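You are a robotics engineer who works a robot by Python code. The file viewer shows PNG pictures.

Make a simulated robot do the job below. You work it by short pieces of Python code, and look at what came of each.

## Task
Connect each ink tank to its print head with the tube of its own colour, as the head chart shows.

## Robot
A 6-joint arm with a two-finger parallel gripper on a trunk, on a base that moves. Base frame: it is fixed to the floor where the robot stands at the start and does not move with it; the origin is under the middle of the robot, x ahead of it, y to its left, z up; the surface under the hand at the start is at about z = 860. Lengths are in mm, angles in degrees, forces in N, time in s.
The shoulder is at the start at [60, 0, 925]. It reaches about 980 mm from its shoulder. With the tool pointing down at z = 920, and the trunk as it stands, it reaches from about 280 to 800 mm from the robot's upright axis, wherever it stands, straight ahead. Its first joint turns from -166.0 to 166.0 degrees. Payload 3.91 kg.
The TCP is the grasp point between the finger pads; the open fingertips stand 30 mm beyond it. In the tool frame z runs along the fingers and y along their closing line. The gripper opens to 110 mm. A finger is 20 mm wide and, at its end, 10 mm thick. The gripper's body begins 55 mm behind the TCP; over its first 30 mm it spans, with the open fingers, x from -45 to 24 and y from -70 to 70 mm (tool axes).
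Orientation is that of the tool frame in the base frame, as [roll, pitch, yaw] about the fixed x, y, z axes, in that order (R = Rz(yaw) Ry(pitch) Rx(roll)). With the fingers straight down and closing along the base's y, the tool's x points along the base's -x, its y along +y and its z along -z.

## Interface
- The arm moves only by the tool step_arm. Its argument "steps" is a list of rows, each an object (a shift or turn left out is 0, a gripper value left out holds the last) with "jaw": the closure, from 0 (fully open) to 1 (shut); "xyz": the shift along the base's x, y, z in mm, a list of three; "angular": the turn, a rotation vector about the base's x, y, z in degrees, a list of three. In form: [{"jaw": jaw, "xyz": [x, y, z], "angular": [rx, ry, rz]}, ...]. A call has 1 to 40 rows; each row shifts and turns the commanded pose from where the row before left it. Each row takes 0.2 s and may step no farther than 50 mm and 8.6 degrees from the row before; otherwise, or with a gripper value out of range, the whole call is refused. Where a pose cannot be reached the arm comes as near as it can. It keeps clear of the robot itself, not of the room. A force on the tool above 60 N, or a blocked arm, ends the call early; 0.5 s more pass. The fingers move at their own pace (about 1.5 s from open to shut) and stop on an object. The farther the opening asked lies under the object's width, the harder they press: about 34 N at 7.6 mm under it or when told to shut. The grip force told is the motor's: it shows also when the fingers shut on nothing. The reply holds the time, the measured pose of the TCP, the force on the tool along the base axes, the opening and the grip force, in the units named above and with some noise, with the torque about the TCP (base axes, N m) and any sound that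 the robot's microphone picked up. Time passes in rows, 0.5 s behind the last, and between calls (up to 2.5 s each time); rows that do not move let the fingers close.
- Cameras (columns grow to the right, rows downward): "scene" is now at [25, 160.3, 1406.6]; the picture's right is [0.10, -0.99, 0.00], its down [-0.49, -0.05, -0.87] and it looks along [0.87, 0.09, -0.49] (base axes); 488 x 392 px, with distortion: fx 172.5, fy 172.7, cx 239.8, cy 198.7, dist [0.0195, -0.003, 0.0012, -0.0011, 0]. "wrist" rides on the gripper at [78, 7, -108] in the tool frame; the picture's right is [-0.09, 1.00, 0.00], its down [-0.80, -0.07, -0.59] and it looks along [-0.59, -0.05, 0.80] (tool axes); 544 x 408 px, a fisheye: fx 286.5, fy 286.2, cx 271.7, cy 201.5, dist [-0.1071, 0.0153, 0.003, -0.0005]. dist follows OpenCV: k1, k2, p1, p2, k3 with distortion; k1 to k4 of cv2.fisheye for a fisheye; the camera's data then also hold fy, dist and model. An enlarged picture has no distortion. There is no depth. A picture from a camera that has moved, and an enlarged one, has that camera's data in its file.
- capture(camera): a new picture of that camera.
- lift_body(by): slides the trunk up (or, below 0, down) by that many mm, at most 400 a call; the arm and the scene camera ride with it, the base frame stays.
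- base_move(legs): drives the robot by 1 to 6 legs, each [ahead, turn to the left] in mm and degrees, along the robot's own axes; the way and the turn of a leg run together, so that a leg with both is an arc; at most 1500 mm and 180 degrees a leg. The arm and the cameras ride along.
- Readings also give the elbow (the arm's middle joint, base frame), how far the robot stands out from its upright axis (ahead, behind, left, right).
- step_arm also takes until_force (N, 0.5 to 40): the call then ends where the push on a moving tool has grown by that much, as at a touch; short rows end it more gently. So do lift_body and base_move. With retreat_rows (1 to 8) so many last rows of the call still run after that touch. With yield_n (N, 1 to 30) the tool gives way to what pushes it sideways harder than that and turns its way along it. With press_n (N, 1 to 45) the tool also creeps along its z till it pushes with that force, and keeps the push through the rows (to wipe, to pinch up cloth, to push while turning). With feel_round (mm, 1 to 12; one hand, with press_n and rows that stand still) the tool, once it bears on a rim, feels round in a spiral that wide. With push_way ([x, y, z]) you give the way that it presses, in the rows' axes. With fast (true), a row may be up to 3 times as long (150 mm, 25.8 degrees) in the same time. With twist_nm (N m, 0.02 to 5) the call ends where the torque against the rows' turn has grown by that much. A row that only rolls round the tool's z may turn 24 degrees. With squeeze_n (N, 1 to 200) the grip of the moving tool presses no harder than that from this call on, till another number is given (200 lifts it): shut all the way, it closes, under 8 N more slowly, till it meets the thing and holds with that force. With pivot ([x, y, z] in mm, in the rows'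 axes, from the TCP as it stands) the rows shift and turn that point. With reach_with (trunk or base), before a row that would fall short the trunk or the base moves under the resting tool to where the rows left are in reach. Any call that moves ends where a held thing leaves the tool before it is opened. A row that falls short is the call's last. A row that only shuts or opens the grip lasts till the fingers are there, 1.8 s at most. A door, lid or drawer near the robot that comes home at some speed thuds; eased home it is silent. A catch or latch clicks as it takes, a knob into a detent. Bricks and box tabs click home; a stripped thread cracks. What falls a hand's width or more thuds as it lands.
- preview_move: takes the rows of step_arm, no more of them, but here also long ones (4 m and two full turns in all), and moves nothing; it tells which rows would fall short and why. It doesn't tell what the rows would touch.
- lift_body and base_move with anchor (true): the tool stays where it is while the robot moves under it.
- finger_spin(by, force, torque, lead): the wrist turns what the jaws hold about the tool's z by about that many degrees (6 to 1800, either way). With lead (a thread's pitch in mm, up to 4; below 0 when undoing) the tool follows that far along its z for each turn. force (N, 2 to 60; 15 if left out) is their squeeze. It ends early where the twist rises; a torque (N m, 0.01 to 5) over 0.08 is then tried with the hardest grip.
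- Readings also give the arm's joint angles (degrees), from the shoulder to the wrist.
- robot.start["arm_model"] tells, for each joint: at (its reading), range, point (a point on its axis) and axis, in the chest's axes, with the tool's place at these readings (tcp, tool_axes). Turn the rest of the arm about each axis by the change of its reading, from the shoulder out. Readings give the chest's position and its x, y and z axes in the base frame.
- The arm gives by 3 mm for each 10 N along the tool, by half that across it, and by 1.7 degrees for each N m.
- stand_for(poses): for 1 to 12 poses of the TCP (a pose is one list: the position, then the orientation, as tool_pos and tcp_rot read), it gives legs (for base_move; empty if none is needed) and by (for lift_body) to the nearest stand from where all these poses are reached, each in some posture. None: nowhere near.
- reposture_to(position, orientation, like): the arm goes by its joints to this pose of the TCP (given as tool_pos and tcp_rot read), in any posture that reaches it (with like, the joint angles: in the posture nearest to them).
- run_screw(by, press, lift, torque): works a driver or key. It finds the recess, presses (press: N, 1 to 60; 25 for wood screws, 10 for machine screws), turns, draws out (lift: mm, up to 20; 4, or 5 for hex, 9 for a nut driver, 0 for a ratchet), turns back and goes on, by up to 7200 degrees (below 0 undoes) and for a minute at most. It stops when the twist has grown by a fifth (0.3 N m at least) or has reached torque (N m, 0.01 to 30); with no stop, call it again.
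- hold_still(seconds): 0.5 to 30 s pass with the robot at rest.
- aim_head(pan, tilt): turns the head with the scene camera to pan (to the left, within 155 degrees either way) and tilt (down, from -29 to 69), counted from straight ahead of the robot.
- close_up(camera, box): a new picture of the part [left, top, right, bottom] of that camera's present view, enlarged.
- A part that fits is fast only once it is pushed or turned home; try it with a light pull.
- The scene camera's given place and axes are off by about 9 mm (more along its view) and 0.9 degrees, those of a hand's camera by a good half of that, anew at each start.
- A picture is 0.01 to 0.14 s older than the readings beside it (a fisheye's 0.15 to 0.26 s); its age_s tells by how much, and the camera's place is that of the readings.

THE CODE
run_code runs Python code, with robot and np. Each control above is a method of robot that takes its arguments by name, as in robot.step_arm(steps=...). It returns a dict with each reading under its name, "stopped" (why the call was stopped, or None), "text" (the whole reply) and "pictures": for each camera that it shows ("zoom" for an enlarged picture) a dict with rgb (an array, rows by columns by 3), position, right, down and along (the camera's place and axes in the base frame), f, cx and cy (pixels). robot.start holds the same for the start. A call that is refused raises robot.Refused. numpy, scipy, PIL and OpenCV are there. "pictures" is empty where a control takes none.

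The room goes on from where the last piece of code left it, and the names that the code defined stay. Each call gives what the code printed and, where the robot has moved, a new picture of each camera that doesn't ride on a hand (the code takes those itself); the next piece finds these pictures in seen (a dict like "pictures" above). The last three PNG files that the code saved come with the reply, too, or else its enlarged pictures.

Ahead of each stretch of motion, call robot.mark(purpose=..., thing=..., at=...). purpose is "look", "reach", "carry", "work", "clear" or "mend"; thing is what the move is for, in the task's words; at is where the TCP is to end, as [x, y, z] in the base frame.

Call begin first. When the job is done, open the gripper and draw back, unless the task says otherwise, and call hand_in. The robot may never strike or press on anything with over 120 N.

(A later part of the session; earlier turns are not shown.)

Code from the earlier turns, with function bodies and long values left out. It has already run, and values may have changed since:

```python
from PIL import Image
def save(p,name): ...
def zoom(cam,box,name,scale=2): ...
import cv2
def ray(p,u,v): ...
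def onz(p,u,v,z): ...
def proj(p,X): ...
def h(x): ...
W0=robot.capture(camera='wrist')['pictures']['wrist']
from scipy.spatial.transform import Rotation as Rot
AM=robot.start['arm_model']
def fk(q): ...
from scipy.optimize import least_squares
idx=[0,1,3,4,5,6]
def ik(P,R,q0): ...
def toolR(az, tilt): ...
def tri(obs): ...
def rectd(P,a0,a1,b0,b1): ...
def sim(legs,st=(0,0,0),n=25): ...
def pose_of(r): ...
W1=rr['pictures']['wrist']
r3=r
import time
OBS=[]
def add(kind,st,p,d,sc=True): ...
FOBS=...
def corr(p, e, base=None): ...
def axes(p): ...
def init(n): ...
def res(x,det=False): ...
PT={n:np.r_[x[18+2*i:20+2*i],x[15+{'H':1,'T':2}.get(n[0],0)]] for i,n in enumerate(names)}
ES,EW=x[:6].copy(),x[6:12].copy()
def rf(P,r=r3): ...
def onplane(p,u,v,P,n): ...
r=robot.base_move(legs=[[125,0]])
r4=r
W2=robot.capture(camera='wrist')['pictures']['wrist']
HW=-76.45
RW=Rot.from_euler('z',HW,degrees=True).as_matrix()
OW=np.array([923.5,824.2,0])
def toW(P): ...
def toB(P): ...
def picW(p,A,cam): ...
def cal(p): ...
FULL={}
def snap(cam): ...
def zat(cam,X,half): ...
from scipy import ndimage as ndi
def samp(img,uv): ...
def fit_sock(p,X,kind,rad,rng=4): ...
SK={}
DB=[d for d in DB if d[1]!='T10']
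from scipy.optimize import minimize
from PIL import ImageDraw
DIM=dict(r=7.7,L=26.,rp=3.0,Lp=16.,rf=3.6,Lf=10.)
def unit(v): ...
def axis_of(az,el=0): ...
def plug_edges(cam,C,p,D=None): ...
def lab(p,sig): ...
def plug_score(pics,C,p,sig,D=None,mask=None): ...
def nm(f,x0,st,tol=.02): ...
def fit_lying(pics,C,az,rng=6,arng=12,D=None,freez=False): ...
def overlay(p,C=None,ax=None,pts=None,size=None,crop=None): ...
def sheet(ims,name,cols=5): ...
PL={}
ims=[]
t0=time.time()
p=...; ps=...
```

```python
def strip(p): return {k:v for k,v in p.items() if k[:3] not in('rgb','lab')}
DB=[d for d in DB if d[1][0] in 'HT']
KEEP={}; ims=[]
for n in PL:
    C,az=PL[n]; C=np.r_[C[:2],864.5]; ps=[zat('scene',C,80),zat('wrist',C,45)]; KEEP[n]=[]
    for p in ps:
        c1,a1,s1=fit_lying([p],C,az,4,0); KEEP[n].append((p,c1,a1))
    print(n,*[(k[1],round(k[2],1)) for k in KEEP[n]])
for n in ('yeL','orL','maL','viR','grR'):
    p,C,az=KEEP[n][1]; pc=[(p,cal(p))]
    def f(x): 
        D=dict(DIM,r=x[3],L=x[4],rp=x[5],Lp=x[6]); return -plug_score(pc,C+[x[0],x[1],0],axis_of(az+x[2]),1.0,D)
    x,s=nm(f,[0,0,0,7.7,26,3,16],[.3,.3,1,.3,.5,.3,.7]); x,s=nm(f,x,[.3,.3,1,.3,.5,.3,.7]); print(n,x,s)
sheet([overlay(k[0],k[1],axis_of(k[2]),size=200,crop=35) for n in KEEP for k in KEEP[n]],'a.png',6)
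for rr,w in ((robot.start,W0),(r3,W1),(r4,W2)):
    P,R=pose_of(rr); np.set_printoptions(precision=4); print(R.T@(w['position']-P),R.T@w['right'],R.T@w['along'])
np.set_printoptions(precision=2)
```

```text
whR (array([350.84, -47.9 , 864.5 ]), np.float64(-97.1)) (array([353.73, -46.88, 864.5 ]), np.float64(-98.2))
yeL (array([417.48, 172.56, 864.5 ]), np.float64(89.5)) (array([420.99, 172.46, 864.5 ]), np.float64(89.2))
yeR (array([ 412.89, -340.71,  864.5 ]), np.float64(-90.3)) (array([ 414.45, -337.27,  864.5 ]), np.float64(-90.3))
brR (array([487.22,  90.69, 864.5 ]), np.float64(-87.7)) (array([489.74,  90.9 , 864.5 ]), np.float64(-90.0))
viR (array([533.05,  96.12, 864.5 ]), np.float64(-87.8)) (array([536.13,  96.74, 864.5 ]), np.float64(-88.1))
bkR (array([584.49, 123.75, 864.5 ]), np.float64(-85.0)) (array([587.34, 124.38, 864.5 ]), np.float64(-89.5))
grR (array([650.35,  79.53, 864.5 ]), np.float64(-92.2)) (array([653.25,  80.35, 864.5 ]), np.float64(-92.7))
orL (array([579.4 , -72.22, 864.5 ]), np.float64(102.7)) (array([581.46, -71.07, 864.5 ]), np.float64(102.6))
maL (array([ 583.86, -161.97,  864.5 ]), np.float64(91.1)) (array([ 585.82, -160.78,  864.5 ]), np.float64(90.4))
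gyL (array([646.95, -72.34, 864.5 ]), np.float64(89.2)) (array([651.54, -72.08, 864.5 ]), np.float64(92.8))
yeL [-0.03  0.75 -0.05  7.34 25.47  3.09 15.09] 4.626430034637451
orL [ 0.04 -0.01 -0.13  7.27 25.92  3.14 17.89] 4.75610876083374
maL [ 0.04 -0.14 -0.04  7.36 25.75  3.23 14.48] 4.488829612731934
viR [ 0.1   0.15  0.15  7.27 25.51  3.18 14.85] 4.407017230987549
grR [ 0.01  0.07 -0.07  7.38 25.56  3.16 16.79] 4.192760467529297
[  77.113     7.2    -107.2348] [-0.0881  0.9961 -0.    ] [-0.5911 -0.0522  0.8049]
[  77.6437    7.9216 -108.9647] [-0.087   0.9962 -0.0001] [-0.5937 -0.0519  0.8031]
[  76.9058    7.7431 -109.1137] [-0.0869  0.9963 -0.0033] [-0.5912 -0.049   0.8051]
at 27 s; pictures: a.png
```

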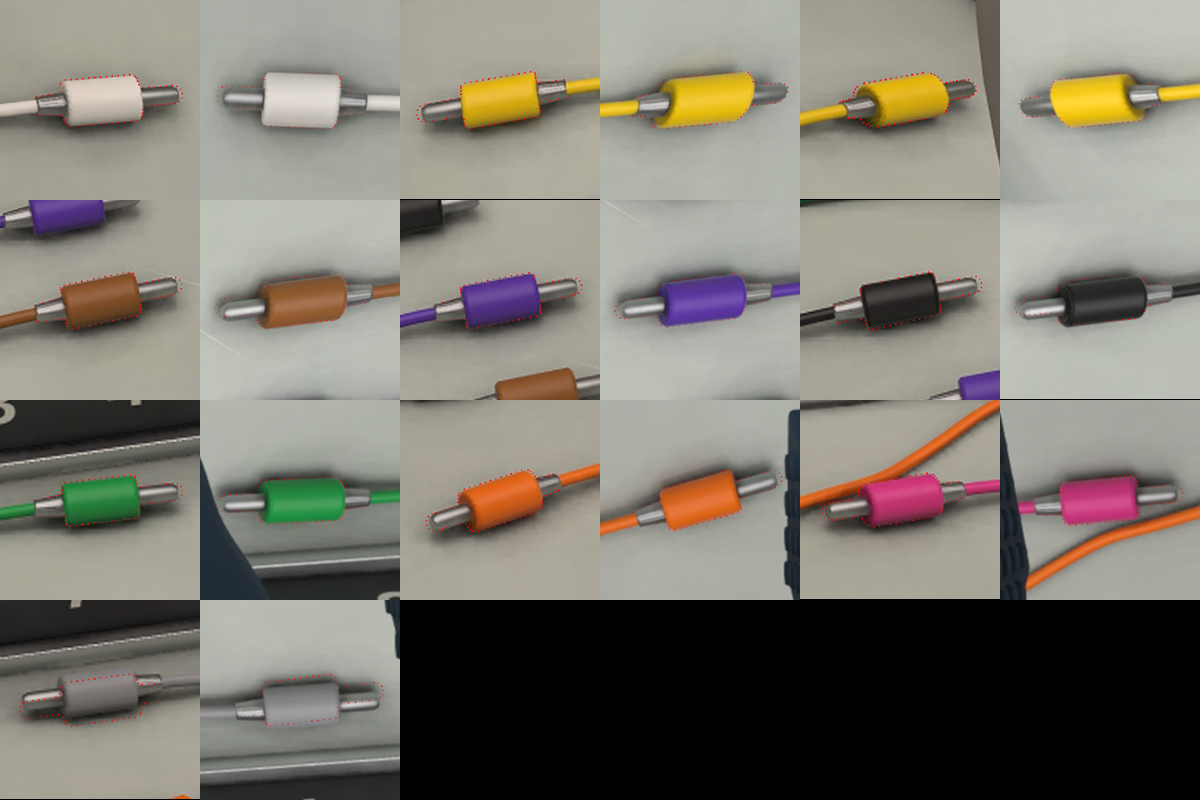

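```python
DIM.update(r=7.35,L=25.7,rp=3.15,Lp=15.)
for n in KEEP:
    if n!='gyL':
        for p,c1,a1 in KEEP[n]: DB.append((strip(p),n,proj(cal(p),c1)[0]))
PL={n:((k[0][1]+k[1][1])/2,k[0][2]) for n,k in KEEP.items()}
ZT=857.3
from scipy.interpolate import CubicSpline, PchipInterpolator
ST={}
def upd(r):
    P,R=pose_of(r); ST['P']=toW(P); ST['R']=RW.T@R; ST['q']=np.array(r['joint angles']); ST['w']=r['gripper_width']; ST['r']=r
    ST['chP']=toW(r['chest position']); ST['chR']=RW.T@np.array(r['chest axes']).T; ST['F']=RW.T@np.array(r['force']); ST['T']=RW.T@np.array(r['ft_torque'])
upd(r4)
def ikW(P,R,q0): return ik(ST['chR'].T@(P-ST['chP']),ST['chR'].T@R,q0)
def fkW(q):
    p,R,pts=fk(q); return ST['chR']@p+ST['chP'],ST['chR']@R,[ST['chR']@x+ST['chP'] for x in pts]
BOX=dict(table=([285,-720,700],[1020,760,ZT]),bar=([683,-250,ZT],[764,242,911.3]),rack=([850,-325,958],[975,315,1152]),legR=([850,-332,ZT],[975,-305,960]),legL=([850,295,ZT],[975,322,960]),chart=([355,-720,ZT],[555,-402,1122]))
def hand_pts(w):
    def bx(x0,x1,y0,y1,z0,z1,n=3): return np.array(np.meshgrid(np.linspace(x0,x1,n),np.linspace(y0,y1,n*3 if y1-y0>50 else 2),np.linspace(z0,z1,n))).reshape(3,-1).T
    H={}
    H['finger']=np.concatenate([bx(-10,10,s*w/2,s*(w/2+10),5,30) for s in(1,-1)]+[bx(-10,10,s*w/2,s*(w/2+17),-55,5,4) for s in(1,-1)])
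    H['body']=np.concatenate([bx(-45,24,-70,70,-85,-55,4),bx(-45,32,-70,70,-125,-85,4)])
    a=np.linspace(0,2*np.pi,16,endpoint=False)
    H['wrist']=np.array([[52*np.cos(t),52*np.sin(t),z] for t in a for z in(-130,-165,-200,-240)])
    u=Rot.random(60,random_state=1).apply([0,0,1.]); H['camera']=np.array([86,8,-119])+28*u
    return H
def boxd(P,b):
    lo,hi=np.array(b[0]),np.array(b[1]); d=np.maximum(lo-P,P-hi); return np.where((d<0).all(1),d.max(1),np.linalg.norm(np.maximum(d,0),axis=1))
def clearance(P,R,w,q=None):
    out={}
    parts={k:v@R.T+P for k,v in hand_pts(w).items()}
    for k,v in parts.items():
        for bn,b in BOX.items(): out[k+'/'+bn]=boxd(v,b).min()
    if q is not None:
        pts=fkW(q)[2]; t=np.linspace(0,1,8)[:,None]
        L=np.concatenate([pts[1]+(pts[3]-pts[1])*t,pts[3]+(pts[4]-pts[3])*t,pts[4]+(pts[5]-pts[4])*t])
        for bn,b in BOX.items(): out['arm/'+bn]=boxd(L,b).min()-65
    return out
def azt(R):
    z=R[:,2]; y=R[:,1]; az=np.degrees(np.arctan2(-y[0],y[1])); f=axis_of(az); return az,np.degrees(np.arctan2(z@f,-z[2]))
TIP=np.array([0,0,27.])
def plan(way,step=42,rstep=7.5,jstep=11,ease=True,start=None):
    """way: list of (tip point, az, tilt) or (tip point, R). Smooth path from the present pose; returns TCP poses."""
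    P0,R0=start or (ST['P'],ST['R']); K=[(P0+R0@TIP,R0)]+[(np.array(w[0],float),toolR(w[1],w[2]) if len(w)==3 else w[1]) for w in way]
    A=np.array([azt(k[1]) for k in K]); 
    for i,w in enumerate(way):
        if len(w)==3: A[i+1]=w[1:]
        else: A[i+1,0]+=360*np.round((A[i,0]-A[i+1,0])/360)
    E=np.array([Rot.from_matrix(toolR(*a).T@k[1]).as_rotvec() for a,k in zip(A,K)])
    V=np.c_[[k[0] for k in K],A,E]
    d=np.sqrt(np.linalg.norm(np.diff(V[:,:3],axis=0),axis=1)**2+(4*np.linalg.norm(np.diff(A,axis=0),axis=1))**2)**.7+1e-3
    s=np.r_[0,np.cumsum(d)]; f=PchipInterpolator(s,V)
    def at(t):
        v=f(t); R=toolR(v[3],v[4])@Rot.from_rotvec(v[5:]).as_matrix(); return v[:3]-R@TIP,R
    ts=np.linspace(0,s[-1],20+int(np.sum(d**(1/.7))/12)); ps=[at(t) for t in ts]; qs=[ST['q']]
    for P,R in ps[1:]: qs.append(ikW(P,R,qs[-1])[0])
    c=[max(np.linalg.norm(b[0]-a[0])/step,np.degrees(Rot.from_matrix(b[1]@a[1].T).magnitude())/rstep,np.abs(qb-qa).max()/jstep,1e-6) for a,b,qa,qb in zip(ps,ps[1:],qs,qs[1:])]
    c=np.r_[0,np.cumsum(c)]; n=max(1,int(np.ceil(c[-1]+(1.7 if ease and c[-1]>1 else 0))))
    sp=np.ones(n)
    if ease and n>=4: sp[[0,-1]]=.4; sp[[1,-2]]=.75
    elif ease and n==3: sp[[0,-1]]=.6
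    u=np.cumsum(sp)/sp.sum()*c[-1]
    return [at(t) for t in np.interp(u,c,ts)]
LIM=np.array(AM['range'])
def check(path,w=30,show=True,thr=25):
    q=ST['q']; qs=[]; m={}; emax=0
    for P,R in path:
        q,e=ikW(P,R,q); qs.append(q); emax=max(emax,e)
        for k,v in clearance(P,R,w,q).items(): m[k]=min(m.get(k,1e9),v)
    qs=np.array(qs); bad=(qs<LIM[:,0]-.01).any() or (qs>LIM[:,1]+.01).any() or emax>.5
    if show:
        print('rows',len(path),'BAD' if bad else 'ok','ikerr %.1f'%emax,'qend',np.round(qs[-1][idx]),'min',np.round(qs.min(0)[idx]),'max',np.round(qs.max(0)[idx]))
        print('  near:',{k:round(float(v),1) for k,v in m.items() if v<thr})
    return not bad,m
def rows_of(path,jaw=None,start=None):
    P0,R0=start or (ST['P'],ST['R']); rows=[]
    for P,R in path:
        row={'xyz':[round(float(x),3) for x in RW@(P-P0)],'angular':[round(float(x),4) for x in np.degrees(RW@Rot.from_matrix(R@R0.T).as_rotvec())]}
        if jaw is not None: row['jaw']=float(jaw)
        rows.append(row); P0,R0=P,R
    return rows
def mark(purpose,thing,P): robot.mark(purpose=purpose,thing=thing,at=[round(float(x),1) for x in toB(P)])
def jw(w): return 1-w/110
HL=DIM['L']/2
def grasp_pose(C,az,kind,th,c=1.0,m=2.5):
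    """kind 'up': camera on the pin's side; 'down': camera on the tube's side. Returns tip point, az, tilt"""
    p=axis_of(az); t=np.radians(th)
    tipc=np.r_[C[:2],ZT]+p*(HL-m-10*np.cos(t))+[0,0,c+10*np.sin(t)]
    a,tl=(az,th) if kind=='down' else ((az+180+180)%360-180,-th)
    return tipc-toolR(a,tl)[:,2]*3,a,tl
C=toW(PT['cyR']); p=zat('scene',C,80); C,az,s=fit_lying([p],C,-90,4,12); PL['cyR']=(C,az); print(C,az); DB.append((strip(p),'cyR',proj(cal(p),C)[0]))
for aa in (-50,-55,-60,-65):
  for th in (45,):
    G=grasp_pose(C,aa,'up',th); R=toolR(*G[1:]); q,e=ikW(G[0]-R@TIP,R,[20,60,0,40,-30,60,-120])
    print(aa,th,q,round(e,1),{k:round(float(v),1) for k,v in clearance(G[0]-R@TIP,R,40,q).items() if v<35})
    G=grasp_pose(C,aa,'down',42); R=toolR(*G[1:]); q,e=ikW(G[0]-R@TIP,R,[20,60,0,40,-30,60,60])
    print('   down',q,round(e,1),{k:round(float(v),1) for k,v in clearance(G[0]-R@TIP,R,40,q).items() if v<35})
print(ST['P'],azt(ST['R']))
```

```text
[ 811.11 -425.38  864.51] -90.30458398159897
-50 45 [  23.92   55.54    0.     54.01  -33.6    32.84 -132.46] 0.0 {'finger/table': 1.0, 'body/rack': 24.4, 'body/legR': 19.8}
   down [ 24.21  56.81   0.    50.23 -27.82  37.    41.85] 0.0 {'finger/table': 1.0, 'body/rack': 24.3, 'body/legR': 19.9, 'camera/table': 33.3, 'camera/bar': 20.0}
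-55 45 [  22.92   56.95    0.     51.23  -37.13   37.26 -125.78] 0.0 {'finger/table': 1.0, 'body/rack': 19.5, 'body/legR': 15.4}
   down [ 23.27  58.25   0.    47.37 -31.41  41.06  48.62] 0.0 {'finger/table': 1.0, 'body/rack': 19.4, 'body/legR': 15.4, 'camera/table': 33.3, 'camera/bar': 12.7}
-60 45 [  21.99   58.75    0.     47.66  -39.4    42.16 -120.54] 0.0 {'finger/table': 1.0, 'body/rack': 14.1, 'body/legR': 10.5}
   down [ 22.39  60.12   0.    43.66 -33.93  45.68  54.14] 0.0 {'finger/table': 1.0, 'body/rack': 13.9, 'body/legR': 10.4, 'camera/table': 33.3, 'camera/bar': 6.5}
-65 45 [  21.13   61.04    0.     43.09  -40.73   47.54 -116.49] 0.0 {'finger/table': 1.0, 'body/rack': 7.7, 'body/legR': 5.1}
   down [ 21.59  62.55   0.    38.8  -35.58  50.91  58.52] 0.0 {'finger/table': 1.0, 'body/rack': 8.2, 'body/legR': 4.7, 'wrist/rack': 33.1, 'camera/table': 33.3, 'camera/bar': 1.8}
[ 417.2   -99.52 1203.7 ] (np.float64(-1.050000000000015), np.float64(7.078119471822962e-18))
at 27 s; pictures: 101_zoom.png
```

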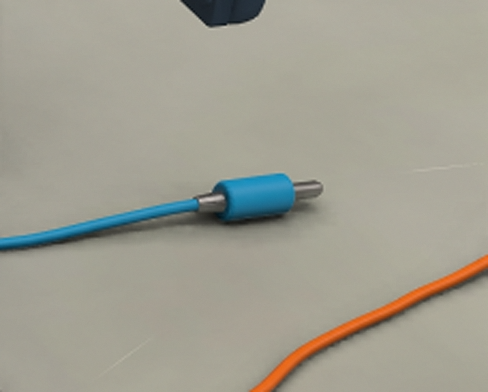

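```python
LOG=[]
def go(path,jaw=None,quiet=False,**kw):
    rows=rows_of(path,jaw); r=None
    for i in range(0,len(rows),40):
        r=robot.step_arm(steps=rows[i:i+40],**kw); upd(r)
        if r['stopped']: break
    rep(r,path[-1],quiet); return r
STD={'stopped','text','time','tool_pos','tcp_rot','force','ft_torque','gripper_width','gripper_force','joint angles','elbow','trunk travel left (down, up)','robot x, y, heading','stands out','chest position','chest axes','head pan, tilt','pictures'}
def rep(r,goal=None,quiet=False):
    ex={k:v for k,v in r.items() if k not in STD}
    s='t %.1f P %s az/tilt %s F %s w %.1f gf %.0f'%(r['time'],np.round(ST['P'],1),np.round(azt(ST['R']),1),np.round(ST['F'],1),ST['w'],r['gripper_force'])
    if goal is not None: s+=' err %s %.1fdeg'%(np.round(ST['P']-goal[0],1),np.degrees(Rot.from_matrix(ST['R']@goal[1].T).magnitude()))
    if r['stopped']: s+=' STOPPED: '+str(r['stopped'])
    if ex: s+=' '+str(ex)
    if not quiet or r['stopped'] or ex: print(s)
def shifted(C,az_plug,az_grasp): return np.array(C)+3.3*(axis_of(az_grasp)-axis_of(az_plug))
C,az=PL['cyR']; G=grasp_pose(shifted(C,az,-61),-61,'up',45)
pre=(G[0]+[0,-8,45],G[1],G[2])
path=plan([((660,-300,1060),70,-20),pre]); ok,m=check(path,40)
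print(robot.preview_move(steps=rows_of(path))['text'])
if ok:
    mark('reach','cyan tube',G[0]-toolR(*G[1:])@TIP); r=go(path,jaw=jw(38)); print(r['text'])
    snap('wrist'); snap('scene'); pw=zat('wrist',C,50); ps=zat('scene',C,110)
    c1,a1,s1=fit_lying([pw],C,az,6,12); print(c1,a1,s1)
    sheet([overlay(pw,c1,axis_of(a1),size=600),overlay(ps,c1,axis_of(a1),size=740)],'a.png')
    Image.fromarray(FULL['wrist']['rgb']).save('b.png')
```

```text
rows 19 ok ikerr 0.0 qend [  22.   59.   40.  -35.   48. -126.] min [  15.   -2.   30.  -35.   48. -126.] max [ 22.  59.  86.  -0. 101. -18.]
  near: {'body/rack': 15.0, 'body/legR': 11.7}
every row is in reach
t 31.7 P [ 804.3 -415.5  931.1] az/tilt [119.  -44.9] F [0.2 0.1 0. ] w 37.6 gf 0 err [ 0.3  1.8 -0.5] 0.3deg {"joints allow a turn about the tool's z of": [290.0, -40.0]}
time: 31.7
tool_pos: [708.0, -55.1, 931.1]
tcp_rot: [179.6, -44.9, -137.2]
force: [0.1, -0.2, 0.0]
ft_torque: [0.02, 0.04, -0.02]
gripper_width: 37.6
gripper_force: 0.1
joint angles: [22.2, 58.9, 0.0, 40.4, -35.6, 48.6, -125.9]
elbow: [877.8, 409.6, 1098.3]
joints allow a turn about the tool's z of: [290.0, -40.0]
trunk travel left (down, up): [-350.0, 260.0]
robot x, y, heading: [924.1, 822.9, -77.1]
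stands out: [849.0, 260.0, 263.0, 441.0]
chest position: [923.5, 824.6, 924.9]
chest axes: [[0.2183, -0.9759, -0.0001], [0.9759, 0.2183, 0.0], [0.0, -0.0001, 1.0]]
head pan, tilt: [-11.9, 38.0]
[ 807.52 -423.61  864.51] -89.62828077675215 3.398111581802368
at 32 s; pictures: scene, a.png, b.png
```

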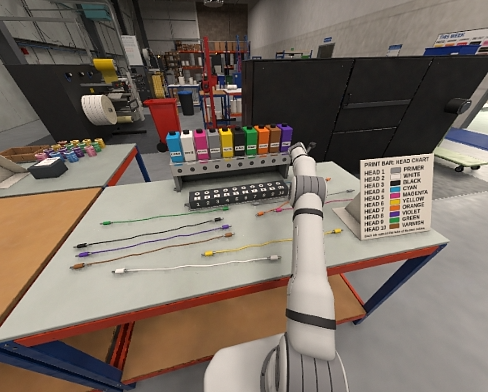

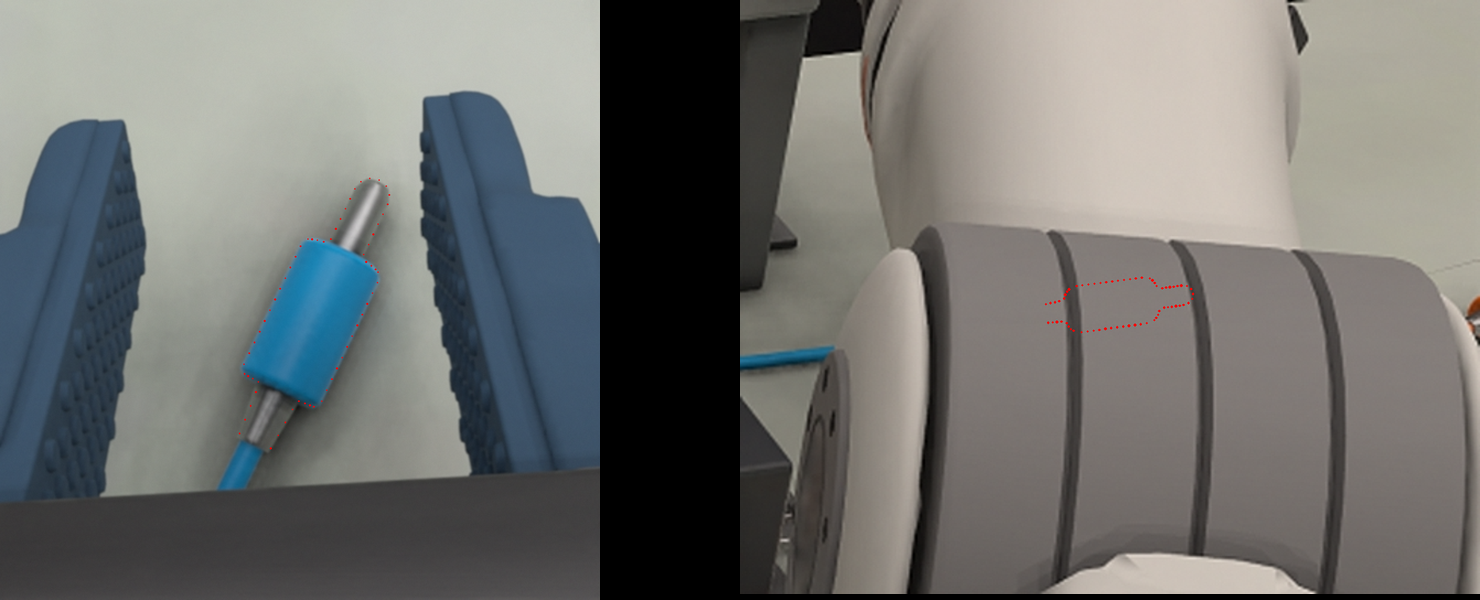

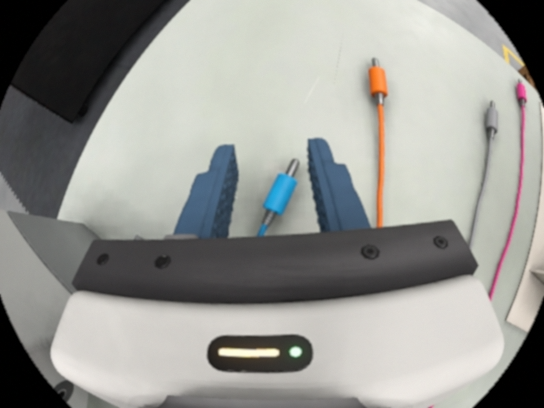

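```python
STD.add("joints allow a turn about the tool's z of")
def addobs(p,n,uv): DB.append((strip(p),n,np.array(uv)))
addobs(pw,'cyR',proj(cal(pw),c1)[0])
C=toW(PT['orR']); p=zat('wrist',C,45); c2,a2,s2=fit_lying([p],C,-62,8,12); print(c2,a2,s2); addobs(p,'orR',proj(cal(p),c2)[0]); PL['orR']=(c2,a2)
snap('scene')
for n in ('T10',):
    p=zat('scene',SK[n],150); Q,uv,s,rad=fit_sock(p,SK[n],n[0],11.5,3); print(n,Q,s,rad); addobs(p,n,uv)
# finger corners seen by the wrist camera, in the camera's own (nominal) frame
MP=np.array([77.5,7.3,-108.3]); MR=np.c_[[-0.0875,0.9962,0.],[-0.8010,-0.0703,-0.5946],[-0.5923,-0.0520,0.8040]]; u_,_,v_=np.linalg.svd(MR); MR=u_@v_
def tool_from_cam(p):
    R=p['A']@MR.T; return np.array(p['position'])-R@MP,R
Pc,Rc=tool_from_cam(FULL['wrist']); print('tool by camera',Pc,azt(Rc),'reading',ST['P'],azt(ST['R']),'cmd',path[-1][0])
k=544/600
FDB=[(strip(pw),(10,-18.9,30),(123*k,121*k)),(strip(pw),(10,18.9,30),(424*k,96*k)),(strip(pw),(-10,-18.9,30),(146*k,238*k))]
for kind,p,P,R,l,u,v in FOBS:
    if kind=='w': FDB.append((strip(picW(p,RW.T@p['A'],'wrist')),l,(u,v)))
OLD=[(strip(picW(p,RW.T@p['A'],'scene' if kind=='s' else 'wrist')),n,np.array([u,v]),st) for kind,st,p,n,u,v in OBS]
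SF=[(strip(picW(p,RW.T@p['A'],'scene')),toW(P+R@l),np.array([u,v])) for kind,p,P,R,l,u,v in FOBS if kind=='s']
PRI=[]   # (name, point, sigma xyz) felt by touch
ZPRI=[864.5,10]
def bundle(show=True):
    global ES,EW,ZP
    ALL=OLD+[(p,n,uv,2) for p,n,uv in DB]
    pn=sorted({o[1] for o in ALL if o[1][0] not in 'HT'})
    key=lambda p:tuple(np.round(p['position'],1))
    vk=sorted({key(o[0]) for o in ALL if o[0]['cam']=='wrist'})
    def pt0(n):
        o=[o for o in ALL if o[1]==n][-1]; return onz(cal(o[0]),*o[2],864.5)[:2]
    x0=np.r_[ES,EW,np.zeros(6),864.5,SK['H1'],0,46.3,SK['T1'],0,62.4,np.ravel([pt0(n) for n in pn]),np.zeros(6*len(vk))]
    iv=29+2*len(pn)
    def pt(x,n):
        if n[0] in 'HT':
            b=x[19:24] if n[0]=='H' else x[24:29]; return b[:3]+(int(n[1:])-1)*b[4]*axis_of(-90+b[3])
        i=29+2*pn.index(n); return np.r_[x[i:i+2],x[18]]
    dep=[]
    def res(x,det=False):
        out=[]
        for p,n,uv,st in ALL:
            Q=pt(x,n)
            if st<2: b=x[12+3*st:15+3*st]; Q=Rot.from_euler('z',b[2],degrees=True).apply(Q-[600,0,0])+[600+b[0],b[1],0]
            e=x[:6] if p['cam']=='scene' else x[6:12]+x[iv+6*vk.index(key(p)):][:6]
            d=np.linalg.norm(Q-p['position']); sg=0.8 if st<2 else np.hypot(.3,(.15 if n[0] in 'HT' else .3)*p['f']/d)
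            out.append((proj(corr(p,e),Q)[0]-uv)/sg)
        for p,l,uv in FDB:
            P,R=tool_from_cam(p); out.append((proj(corr(p,x[6:12]),P+R@l)[0]-uv)/(p['f']/160*.7))
        for p,Q,uv in SF: out.append((proj(corr(p,x[:6]),Q)[0]-uv)/3)
        if det: return np.array(out)
        pr=[(pt(x,n)-Q)/s for n,Q,s in PRI]
        return np.r_[np.concatenate(out+pr),x[:3]/9,x[3:6]/.9,x[6:9]/5,x[9:12]/.5,x[12:18]/[20,20,1,5,5,.5],(x[18]-ZPRI[0])/ZPRI[1],x[iv:]/np.tile([.4,.4,.4,.12,.12,.12],len(vk))]
    s=least_squares(res,x0,loss='soft_l1',max_nfev=12); x=s.x
    ES,EW,ZP=x[:6].copy(),x[6:12].copy(),x[18]
    for n in SK: SK[n]=pt(x,n)
    rs=res(x,True)
    if show: print('ES',ES,'EW',EW,'stands',x[12:18],'zplug',x[18],'\nH',x[19:24],'T',x[24:29],'rms',np.sqrt((rs**2).mean()).round(2),'max',np.abs(rs).max().round(1),'\nfingers',rs[len(ALL):].T)
    return {n:pt(x,n) for n in pn}
t0=time.time(); PP=bundle(); print(time.time()-t0, PP['cyR'])
print(fit_lying([pw],np.r_[c1[:2],ZP],a1,2,0))
```

```text
[ 774.42 -544.2   864.51] -69.44509660167468 4.585832118988037
T10 [ 850.02 -286.84  986.22] 54.20402108030201 11.484004210793792
tool by camera [ 804.78 -414.7   932.37] (np.float64(118.97851945950812), np.float64(-44.96448247639123)) reading [ 804.34 -415.52  931.1 ] (np.float64(118.96764907015624), np.float64(-44.90104841396105)) cmd [ 804.04 -417.28  931.58]
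ES [-5.61 -7.13 -0.64  0.64 -1.18  0.25] EW [-1.13  2.93  7.12 -0.25  0.08 -0.2 ] stands [-3.8   2.4   0.   -0.21  0.49 -0.13] zplug 863.5507711148255 
H [735.81 202.64 912.1   -0.32  46.06] T [849.3  274.31 986.74  -0.39  62.12] rms 1.27 max 7.1 
fingers [[ 0.79 -0.34  0.86  0.7  -0.47  1.18 -0.13  1.8   0.84  0.4   1.62  0.83  0.65]
 [-0.63 -0.23  2.55 -0.49 -0.49  1.26  0.98  0.03  0.2  -0.3   0.04 -0.09 -0.96]]
11.519418239593506 [ 807.58 -423.33  863.55]
(array([ 807.22, -424.  ,  863.55]), np.float64(-89.74238986190333), np.float64(3.3905017375946045))
at 32 s; pictures: 109_zoom.png, 111_zoom.png
```

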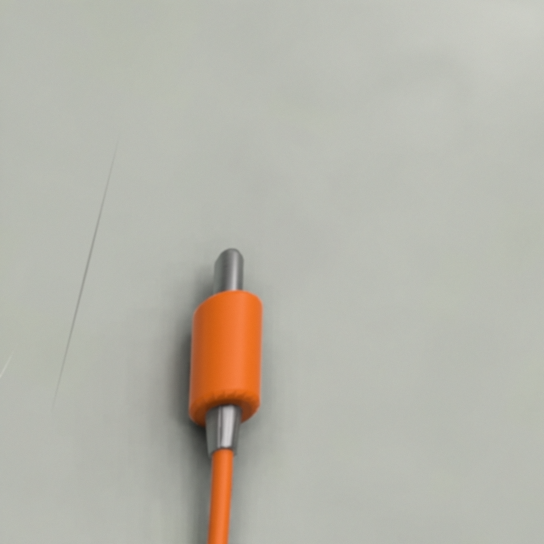

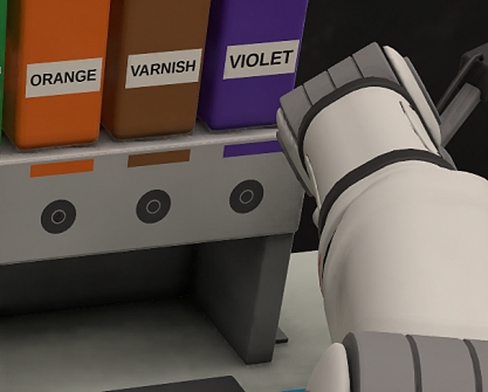

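```python
C=np.array([807.4,-423.8,864]); az=-89.7; ZT=857.
G=grasp_pose(shifted(C,az,-61),-61,'up',45); RG=toolR(*G[1:]); PG=G[0]-RG@TIP
mark('reach','cyan tube',PG)
path=plan([(G[0]+[0,0,6],G[1],G[2])],step=16); check(path,38); r=go(path)
p2=[(ST['P']+[0,0,-k*0.8],ST['R']) for k in range(1,16)]
r=go(p2,until_force=2.5); print(r['text'])
snap('wrist'); Pc,Rc=tool_from_cam(FULL['wrist']); print(Pc)
print('lowest corner',min((ST['P']+ST['R']@[sx,sy,30])[2] for sx in(-10,10) for sy in(-24,24)))
pw=zat('wrist',C,45); c1,a1,s1=fit_lying([pw],np.r_[C[:2],ZP],az,2,0); print(c1,a1,s1); overlay(pw,c1,axis_of(a1),size=700).save('a.png')
```

```text
rows 5 ok ikerr 0.0 qend [  22.   58.   48.  -40.   43. -120.] min [  22.   58.   41.  -40.   43. -125.] max [  22.   59.   48.  -36.   48. -120.]
  near: {'finger/table': 6.7, 'body/rack': 13.3, 'body/legR': 10.2}
t 33.2 P [ 801.1 -409.8  892.7] az/tilt [119.  -45.3] F [-0.4  0.1  1.3] w 37.6 gf 0 err [ 0.8 -2.1  0.4] 0.3deg
t 35.7 P [ 797.4 -409.1  888.3] az/tilt [119.  -45.3] F [-0.5 -0.1  1.5] w 37.6 gf 0 err [-3.6  0.7  7.6] 0.0deg STOPPED: stopped in row 10: the force on the tool changed by as much as was asked; the commanded pose now lies on the row's line, as far along as the tool got {'stopped in row 10': "the force on the tool changed by as much as was asked; the commanded pose now lies on the row's line, as far along as the tool got"}
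time: 35.7
tool_pos: [712.6, -46.9, 888.3]
tcp_rot: [180.0, -45.3, -137.5]
force: [-0.2, 0.5, 1.5]
ft_torque: [0.04, 0.04, 0.01]
gripper_width: 37.6
gripper_force: 0.1
joint angles: [21.9, 57.9, 0.0, 49.1, -40.7, 42.3, -118.5]
elbow: [882.3, 411.7, 1104.8]
joints allow a turn about the tool's z of: [290.0, -50.0]
trunk travel left (down, up): [-350.0, 260.0]
robot x, y, heading: [924.1, 822.9, -77.1]
stands out: [843.0, 260.0, 263.0, 435.0]
chest position: [923.5, 824.5, 924.8]
chest axes: [[0.2183, -0.9759, -0.0002], [0.9759, 0.2183, 0.0], [0.0001, -0.0001, 1.0]]
head pan, tilt: [-11.9, 38.0]
stopped in row 10: the force on the tool changed by as much as was asked; the commanded pose now lies on the row's line, as far along as the tool got
[ 800.87 -408.48  888.22]
lowest corner 860.0901641769549
[ 809.58 -424.36  863.55] -90.29910452337522 3.465653896331787
at 36 s; pictures: scene, a.png
```

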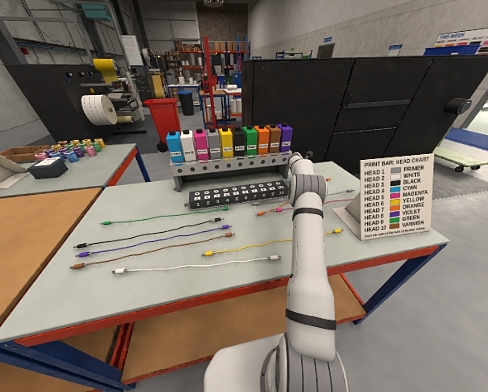

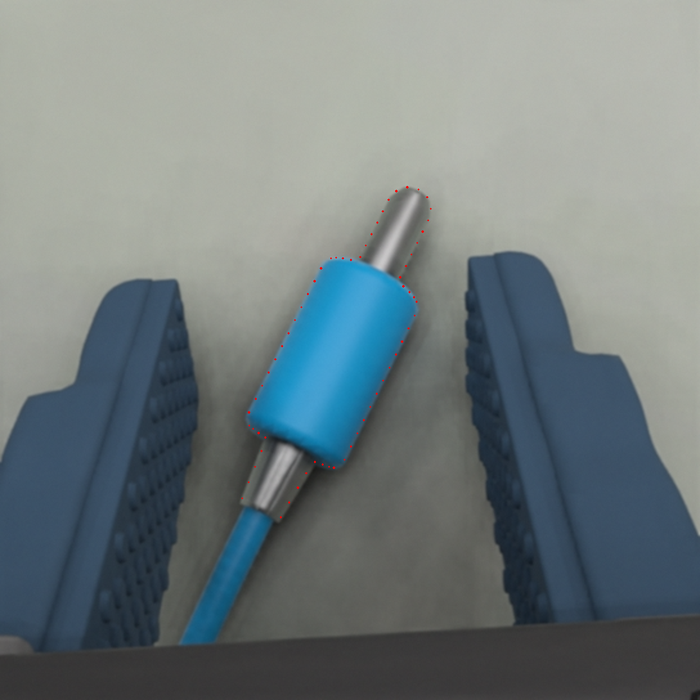

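```python
rows=[]
for i in range(4):
    r=robot.hold_still(seconds=0.5); upd(r); snap('wrist'); Pc,Rc=tool_from_cam(FULL['wrist'])
    pw=zat('wrist',C,45); c1,a1,s1=fit_lying([pw],np.r_[C[:2],867.3],az,2,0)
    print(ST['P'],np.array(azt(ST['R'])),'cam',Pc,np.array(azt(Rc)),'fk',fkW(ST['q'])[0],'F',ST['F'],'plug in tool',Rc.T@(c1-Pc))
print(r['text'])
```

```text
[ 799.72 -409.06  889.5 ] [118.95 -45.3 ] cam [ 800.04 -408.81  888.57] [118.92 -45.13] fk [ 798.54 -409.51  888.94] F [-0.12  0.34  0.8 ] plug in tool [-3.22  0.14 26.91]
[ 799.72 -409.06  889.4 ] [118.95 -45.3 ] cam [ 800.01 -408.81  888.59] [118.9  -45.18] fk [ 798.17 -409.55  888.39] F [-0.68  0.58  1.6 ] plug in tool [-3.92  0.45 26.26]
[ 799.72 -409.06  889.4 ] [118.95 -45.3 ] cam [ 800.01 -408.84  888.6 ] [118.9 -45.2] fk [ 798.14 -409.74  888.44] F [-0.22 -0.05  1.6 ] plug in tool [-3.94  0.45 26.26]
[ 799.72 -409.06  889.4 ] [118.95 -45.3 ] cam [ 800.01 -408.84  888.6 ] [118.9 -45.2] fk [ 798.14 -409.74  888.44] F [ 0.7  -0.07  1.  ] plug in tool [-3.91  0.46 26.28]
time: 37.7
tool_pos: [713.2, -49.1, 889.4]
tcp_rot: [180.0, -45.3, -137.5]
force: [0.1, -0.7, 1.0]
mean force: [-0.47, 0.32, 1.22]
ft_torque: [-0.03, 0.03, 0.01]
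gripper_width: 37.6
gripper_force: 0.0
joint angles: [21.9, 58.2, 0.0, 48.6, -40.6, 42.5, -118.7]
elbow: [877.7, 408.4, 1105.1]
trunk travel left (down, up): [-350.0, 260.0]
robot x, y, heading: [924.1, 822.9, -77.1]
stands out: [844.0, 260.0, 263.0, 435.0]
chest position: [923.5, 824.5, 924.8]
chest axes: [[0.2183, -0.9759, -0.0001], [0.9759, 0.2183, 0.0], [0.0, -0.0001, 1.0]]
head pan, tilt: [-11.9, 38.0]
at 38 s; pictures: scene, 122_zoom.png, 125_zoom.png, 128_zoom.png
```

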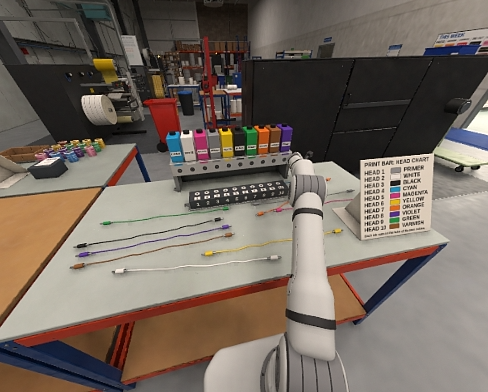

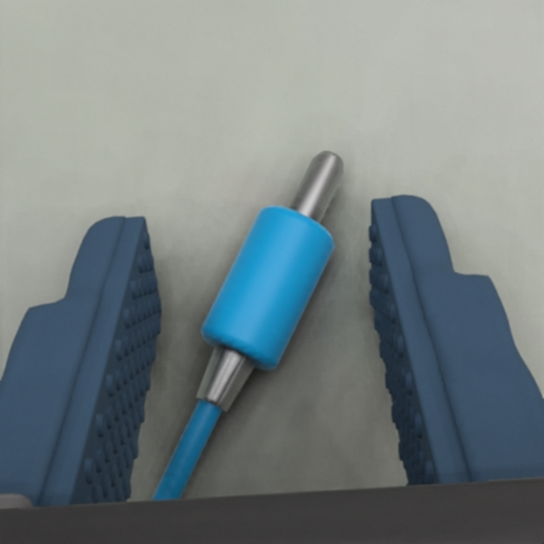

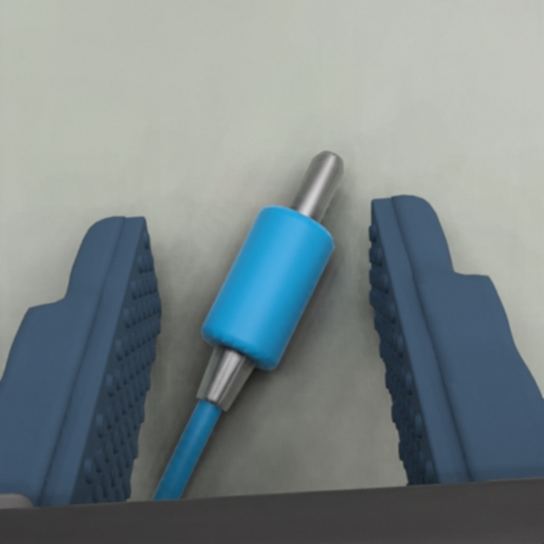

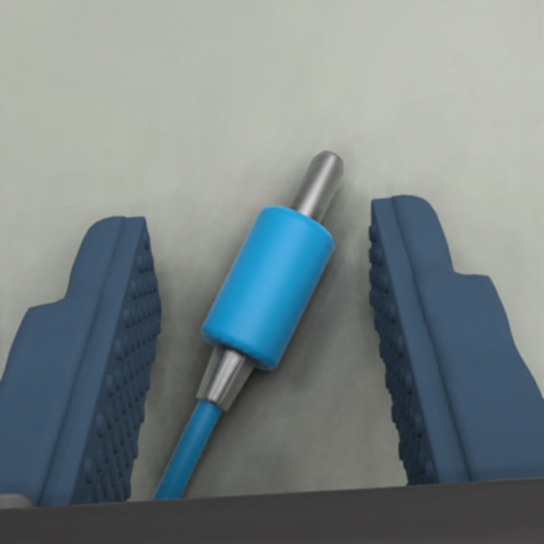

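```python
ZT=860.4; ZPRI[:]=[ZT+7.35,.5]; BOX['table'][1][2]=ZT
addobs(pw,'cyR',proj(cal(pw),c1)[0])
def sync():
    """take the pose from the hand camera's data, which is steadier than the tool reading"""
    F=snap('wrist'); Pc,Rc=tool_from_cam(F); ST['Pread']=ST['P'].copy(); ST['P'],ST['R']=Pc,Rc
sync()
d=-2*axis_of(-61)+[0,0,0.7]
mark('reach','cyan tube',ST['P']+d)
rows=rows_of([(ST['P']+d,ST['R'])])+[{'jaw':1.0}]
r=robot.step_arm(steps=rows); upd(r); rep(r); sync()
mark('carry','cyan tube',SK['H4']+[-18,0,33])
path=plan([(ST['P']+ST['R']@TIP+[-8,0,45],119,-45)],step=18); path.append(path[-1]); r=go(path); sync()
pw=zat('wrist',ST['P']+ST['R']@[0,0,27],40); overlay(pw,size=700).save('a.png'); print(ST['P'],ST['Pread'])
```

```text
t 38.6 P [ 798.1 -408.6  888.5] az/tilt [119.  -45.3] F [-0.1  0.8 -0.1] w 13.2 gf 34
t 40.0 P [ 789.8 -409.   933.9] az/tilt [118.9 -44.8] F [-0.8  0.6 -0.5] w 13.2 gf 33 err [-0.2 -1.5  0.4] 0.4deg
[ 790.92 -407.78  933.31] [ 789.85 -409.04  933.9 ]
at 40 s; pictures: scene, a.png
```

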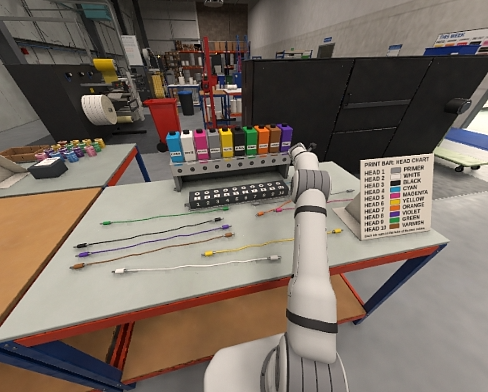

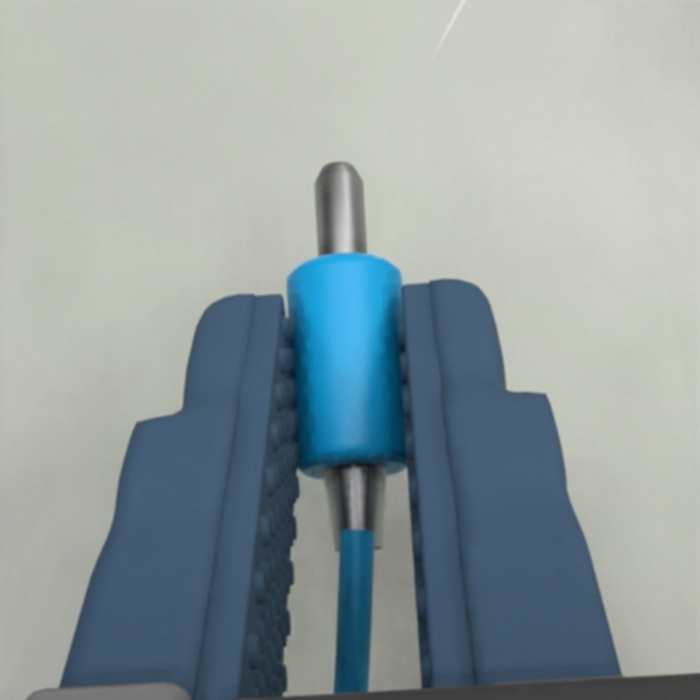

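```python
def fit_hand(pics,g0,free=(0,1,2,3,4),prior=None):
    """plug pose in the tool frame: g = along, height over the axis line, y, pitch, yaw, for grasp tilt ST['th'] and kind ST['kind']"""
    pc=[(p,cal(p)) for p in pics]
    def pose(g):
        C,p=hand_plug(g); return ST['P']+ST['R']@C,ST['R']@p
    def vis(c,P,K):
        # drop silhouette points hidden by a finger
        o=ST['R'].T@(c['position']-ST['P']); Q=(P-ST['P'])@ST['R']; t=np.linspace(0.5,45,30)[:,None,None]
        d=o-Q; d/=np.linalg.norm(d,axis=1)[:,None]; S=Q+t*d
        hid=((abs(S[...,0])<10.5)&(S[...,2]<30.5)&(abs(S[...,1])>7.8)&(abs(S[...,1])<np.where(S[...,2]>5,17.5,24))).any(0)
        return ~hid
    C0_,p0_=pose(g0); masks={}
    def mk(c,P,K):
        k=(id(c),len(P))
        if k not in masks: masks[k]=vis(c,P,K)
        return masks[k]
    g0=np.array(g0,float); free=list(free); sig=np.array(prior if prior is not None else [6,3,1.5,15,6.])
    def f(x,s):
        g=g0.copy(); g[free]=x; return -plug_score(pc,*pose(g),s,None,mk)+0.15*(((g-g0)/sig)**2).sum()
    best=[]
    for da in(-2,0,2):
        x=g0.copy(); x[0]+=da; best.append(nm(lambda x:f(x,3.),x[free],np.array([1,1,.5,4,2])[free],.1))
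    x,s=max(best,key=lambda t:t[1]); x,s=nm(lambda x:f(x,1.2),x,np.array([.4,.4,.3,2,1])[free])
    g=g0.copy(); g[free]=x; return g,s,pose(g)
def hand_axes():
    t=np.radians(ST['th']); sx=1 if ST['kind']=='up' else -1
    p=np.array([sx*np.cos(t),0,np.sin(t)]); n=np.array([sx*np.sin(t),0,-np.cos(t)]); return p,n
def hand_plug(g):
    p,n=hand_axes(); t=np.radians(ST['th'])
    C=np.array([0,0,30.])-p*(HL-2.5-10*np.cos(t))-n*(1+10*np.sin(t)-DIM['r'])
    C=C+g[0]*p+g[1]*n+[0,g[2],0]; a,b=np.radians(g[3:5])
    return C,unit(np.cos(a)*p+np.sin(a)*n+np.tan(b)*np.array([0,1,0]))
ST['th']=45; ST['kind']='up'
g,s,(Cw,pw_)=fit_hand([pw],[0,0,0,0,0]); print(g,s); ims=[overlay(pw,Cw,pw_,size=500)]
g2,s,(Cw,pw_)=fit_hand([pw],[0,0,0,0,0],free=(0,2,4)); print(g2,s)
path=plan([((765,-340,1090),95,-25),((690,-140,1365),10,55),((480,-160,1400),-10,50)],step=45); ok,m=check(path,14)
print(robot.preview_move(steps=rows_of(path))['text'])
```

```text
[ 2.91 -1.38 -0.14 -1.04 -0.09] 3.4924304395769172
[ 2.32  0.   -0.11  0.    0.05] 3.3437857871772265
rows 30 BAD ikerr 86.9 qend [ 27.  45. -45.  17. 130.  -0.] min [  18.   38.  -45.  -36.   49. -129.] max [ 27.  63.  46.  35. 130.  -0.]
  near: {'body/rack': 12.1}
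would fall short: row 5, 6, 7, 8, 9, 10, 11, 12, 13, 14, 15 (row 5: the arm is stretched; short by 10.0 mm and 2.0 degrees; another posture of the arm reaches the last pose; with reach_with the robot looks for a place from which the rows are in reach)
at 40 s; pictures: scene
```

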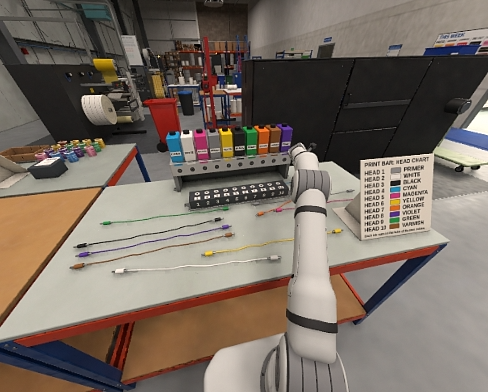

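```python
def planj(way,step=42,rstep=7.5,ease=True):
    """joint-space path. way: (tip, az, tilt[, seed]) or (tip, R[, seed]) or (tip,) for a via point whose orientation comes from blending the joints"""
    q0,_=ikW(ST['P'],ST['R'],ST['q']); Q=[q0]; T=[ST['P']+ST['R']@TIP]+[np.array(w[0],float) for w in way]; last=q0
    for w in way:
        if len(w)==1: Q.append(None); continue
        if np.ndim(w[1])==2: R=w[1]; seed=w[2] if len(w)>2 else None
        else: R=toolR(w[1],w[2]); seed=w[3] if len(w)>3 else None
        if seed is None:
            sols=[ikW(np.array(w[0])-R@TIP,R,s) for s in (last,[last[0],35,0,80,0,50,0],[last[0],35,0,80,0,50,100],[last[0],35,0,80,0,50,-100])]
            sols=[(q,e) for q,e in sols if e<.5 and (q>=LIM[:,0]-.01).all() and (q<=LIM[:,1]+.01).all() and q[3]>12]
            if not sols: raise ValueError('no posture for %s'%(w,))
            q=min(sols,key=lambda t:np.abs(t[0]-last).sum()+(60 if t[0][5]<0 else 0))[0]
        else: q,e=ikW(np.array(w[0])-R@TIP,R,seed)
        Q.append(q); last=q
    dl=np.r_[0,np.cumsum(np.linalg.norm(np.diff(T,axis=0),axis=1))]; kn=[i for i,q in enumerate(Q) if q is not None]
    for i,q in enumerate(Q):
        if q is None:
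            qb=np.array([np.interp(dl[i],dl[kn],[Q[k][j] for k in kn]) for j in range(7)])
            def f(x):
                P,R,_=fkW(np.r_[x[:2],0,x[2],qb[4:]]); return P+R@TIP-T[i]
            x=least_squares(f,qb[[0,1,3]]).x; Q[i]=np.r_[x[:2],0,x[2],qb[4:]]
    Q=np.array(Q); T=np.array(T)
    d=np.sqrt(np.linalg.norm(np.diff(T,axis=0),axis=1)**2+(2.5*np.abs(np.diff(Q,axis=0)).max(1))**2)**.75+1e-3; s=np.r_[0,np.cumsum(d)]; f=PchipInterpolator(s,Q)
    ts=np.linspace(0,s[-1],200); ps=[fkW(f(t))[:2] for t in ts]; qs=f(ts)
    c=[max(np.linalg.norm(b[0]-a[0])/step,np.degrees(Rot.from_matrix(b[1]@a[1].T).magnitude())/rstep,np.abs(qb-qa).max()/11,1e-6) for a,b,qa,qb in zip(ps,ps[1:],qs,qs[1:])]
    c=np.r_[0,np.cumsum(c)]; n=max(1,int(np.ceil(c[-1]+(1.7 if ease and c[-1]>1 else 0)))); sp=np.ones(n)
    if ease and n>=4: sp[[0,-1]]=.4; sp[[1,-2]]=.75
    elif ease and n==3: sp[[0,-1]]=.6
    u=np.cumsum(sp)/sp.sum()*c[-1]
    out=[]
    for t in np.interp(u,c,ts):
        P,R,_=fkW(f(t)); U,_,V=np.linalg.svd(R); out.append((P,U@V))
    return out
def show(path,every=2):
    p,n=hand_axes()
    for P,R in path[::-1][::every][::-1]: print(np.round(P+R@TIP),'z',np.round(R[:,2],2),'plug',np.round(R@p,2))
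path=planj([((770,-370,1050),),((690,-140,1365),20,58),((480,-160,1400),-10,50)],step=42); ok,m=check(path,14); show(path,3)
print(robot.preview_move(steps=rows_of(path))['text'])
```

```text
rows 26 ok ikerr 0.0 qend [ 27.  -8.  67.  14.  73. -16.] min [  22.   -8.   42.  -36.   46. -121.] max [ 27.  54.  67.  39.  73. -16.]
  near: {'body/rack': 23.6}
[ 794. -416.  945.] z [ 0.36 -0.59 -0.72] plug [ 0.41 -0.91 -0.03]
[ 777. -387. 1018.] z [ 0.41 -0.5  -0.76] plug [ 0.23 -0.96 -0.18]
[ 765. -350. 1077.] z [ 0.48 -0.38 -0.79] plug [ 0.1  -0.91 -0.4 ]
[ 761. -301. 1127.] z [ 0.56 -0.2  -0.8 ] plug [ 0.05 -0.75 -0.66]
[ 755. -245. 1186.] z [ 0.65  0.   -0.76] plug [ 0.08 -0.49 -0.87]
[ 735. -182. 1271.] z [ 0.73  0.21 -0.65] plug [ 0.14 -0.15 -0.98]
[ 682. -137. 1377.] z [ 0.81  0.28 -0.52] plug [ 0.22  0.09 -0.97]
[ 569. -139. 1417.] z [ 0.82  0.09 -0.57] plug [ 0.17  0.09 -0.98]
[ 480. -160. 1400.] z [ 0.75 -0.13 -0.64] plug [ 0.09 -0.02 -1.  ]
every row is in reach
at 40 s; pictures: scene
```

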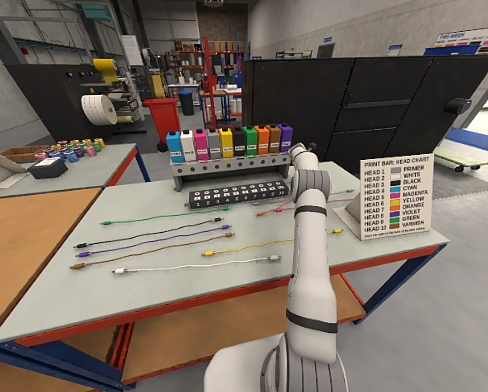

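```python
ST['g']=g
path=planj([((770,-370,1050),),((655,-150,1345),0,45),((480,-170,1400),-10,42)],step=36); ok,m=check(path,14)
if ok:
    mark('carry','cyan tube',SK['H4']+[-18,0,33]); r=go(path+[path[-1]]); sync(); snap('scene')
    def view(box,name,k=2):
        p=picW(robot.close_up(camera='scene',box=box)['pictures']['zoom'],FULL['scene']['A'],'scene')
        im=Image.fromarray(p['rgb']); im.resize((int(im.width*k),int(im.height*k)),Image.LANCZOS).save(name); return p
    v1=view([170,20,400,260],'a.png'); Image.fromarray(FULL['wrist']['rgb']).save('b.png')
```

```text
rows 28 ok ikerr 0.0 qend [ 27.  -2.  56.  12.  85. -15.] min [  18.   -2.   45.  -36.   46. -121.] max [ 27.  54.  56.  14.  85. -15.]
  near: {'body/rack': 22.9}
t 46.1 P [ 464.6 -165.7 1420.5] az/tilt [-9.9 42.1] F [ 0.9  0.1 -0.7] w 13.2 gf 34 err [2.4 1.2 0.4] 0.3deg
at 46 s; pictures: scene, a.png, b.png
```

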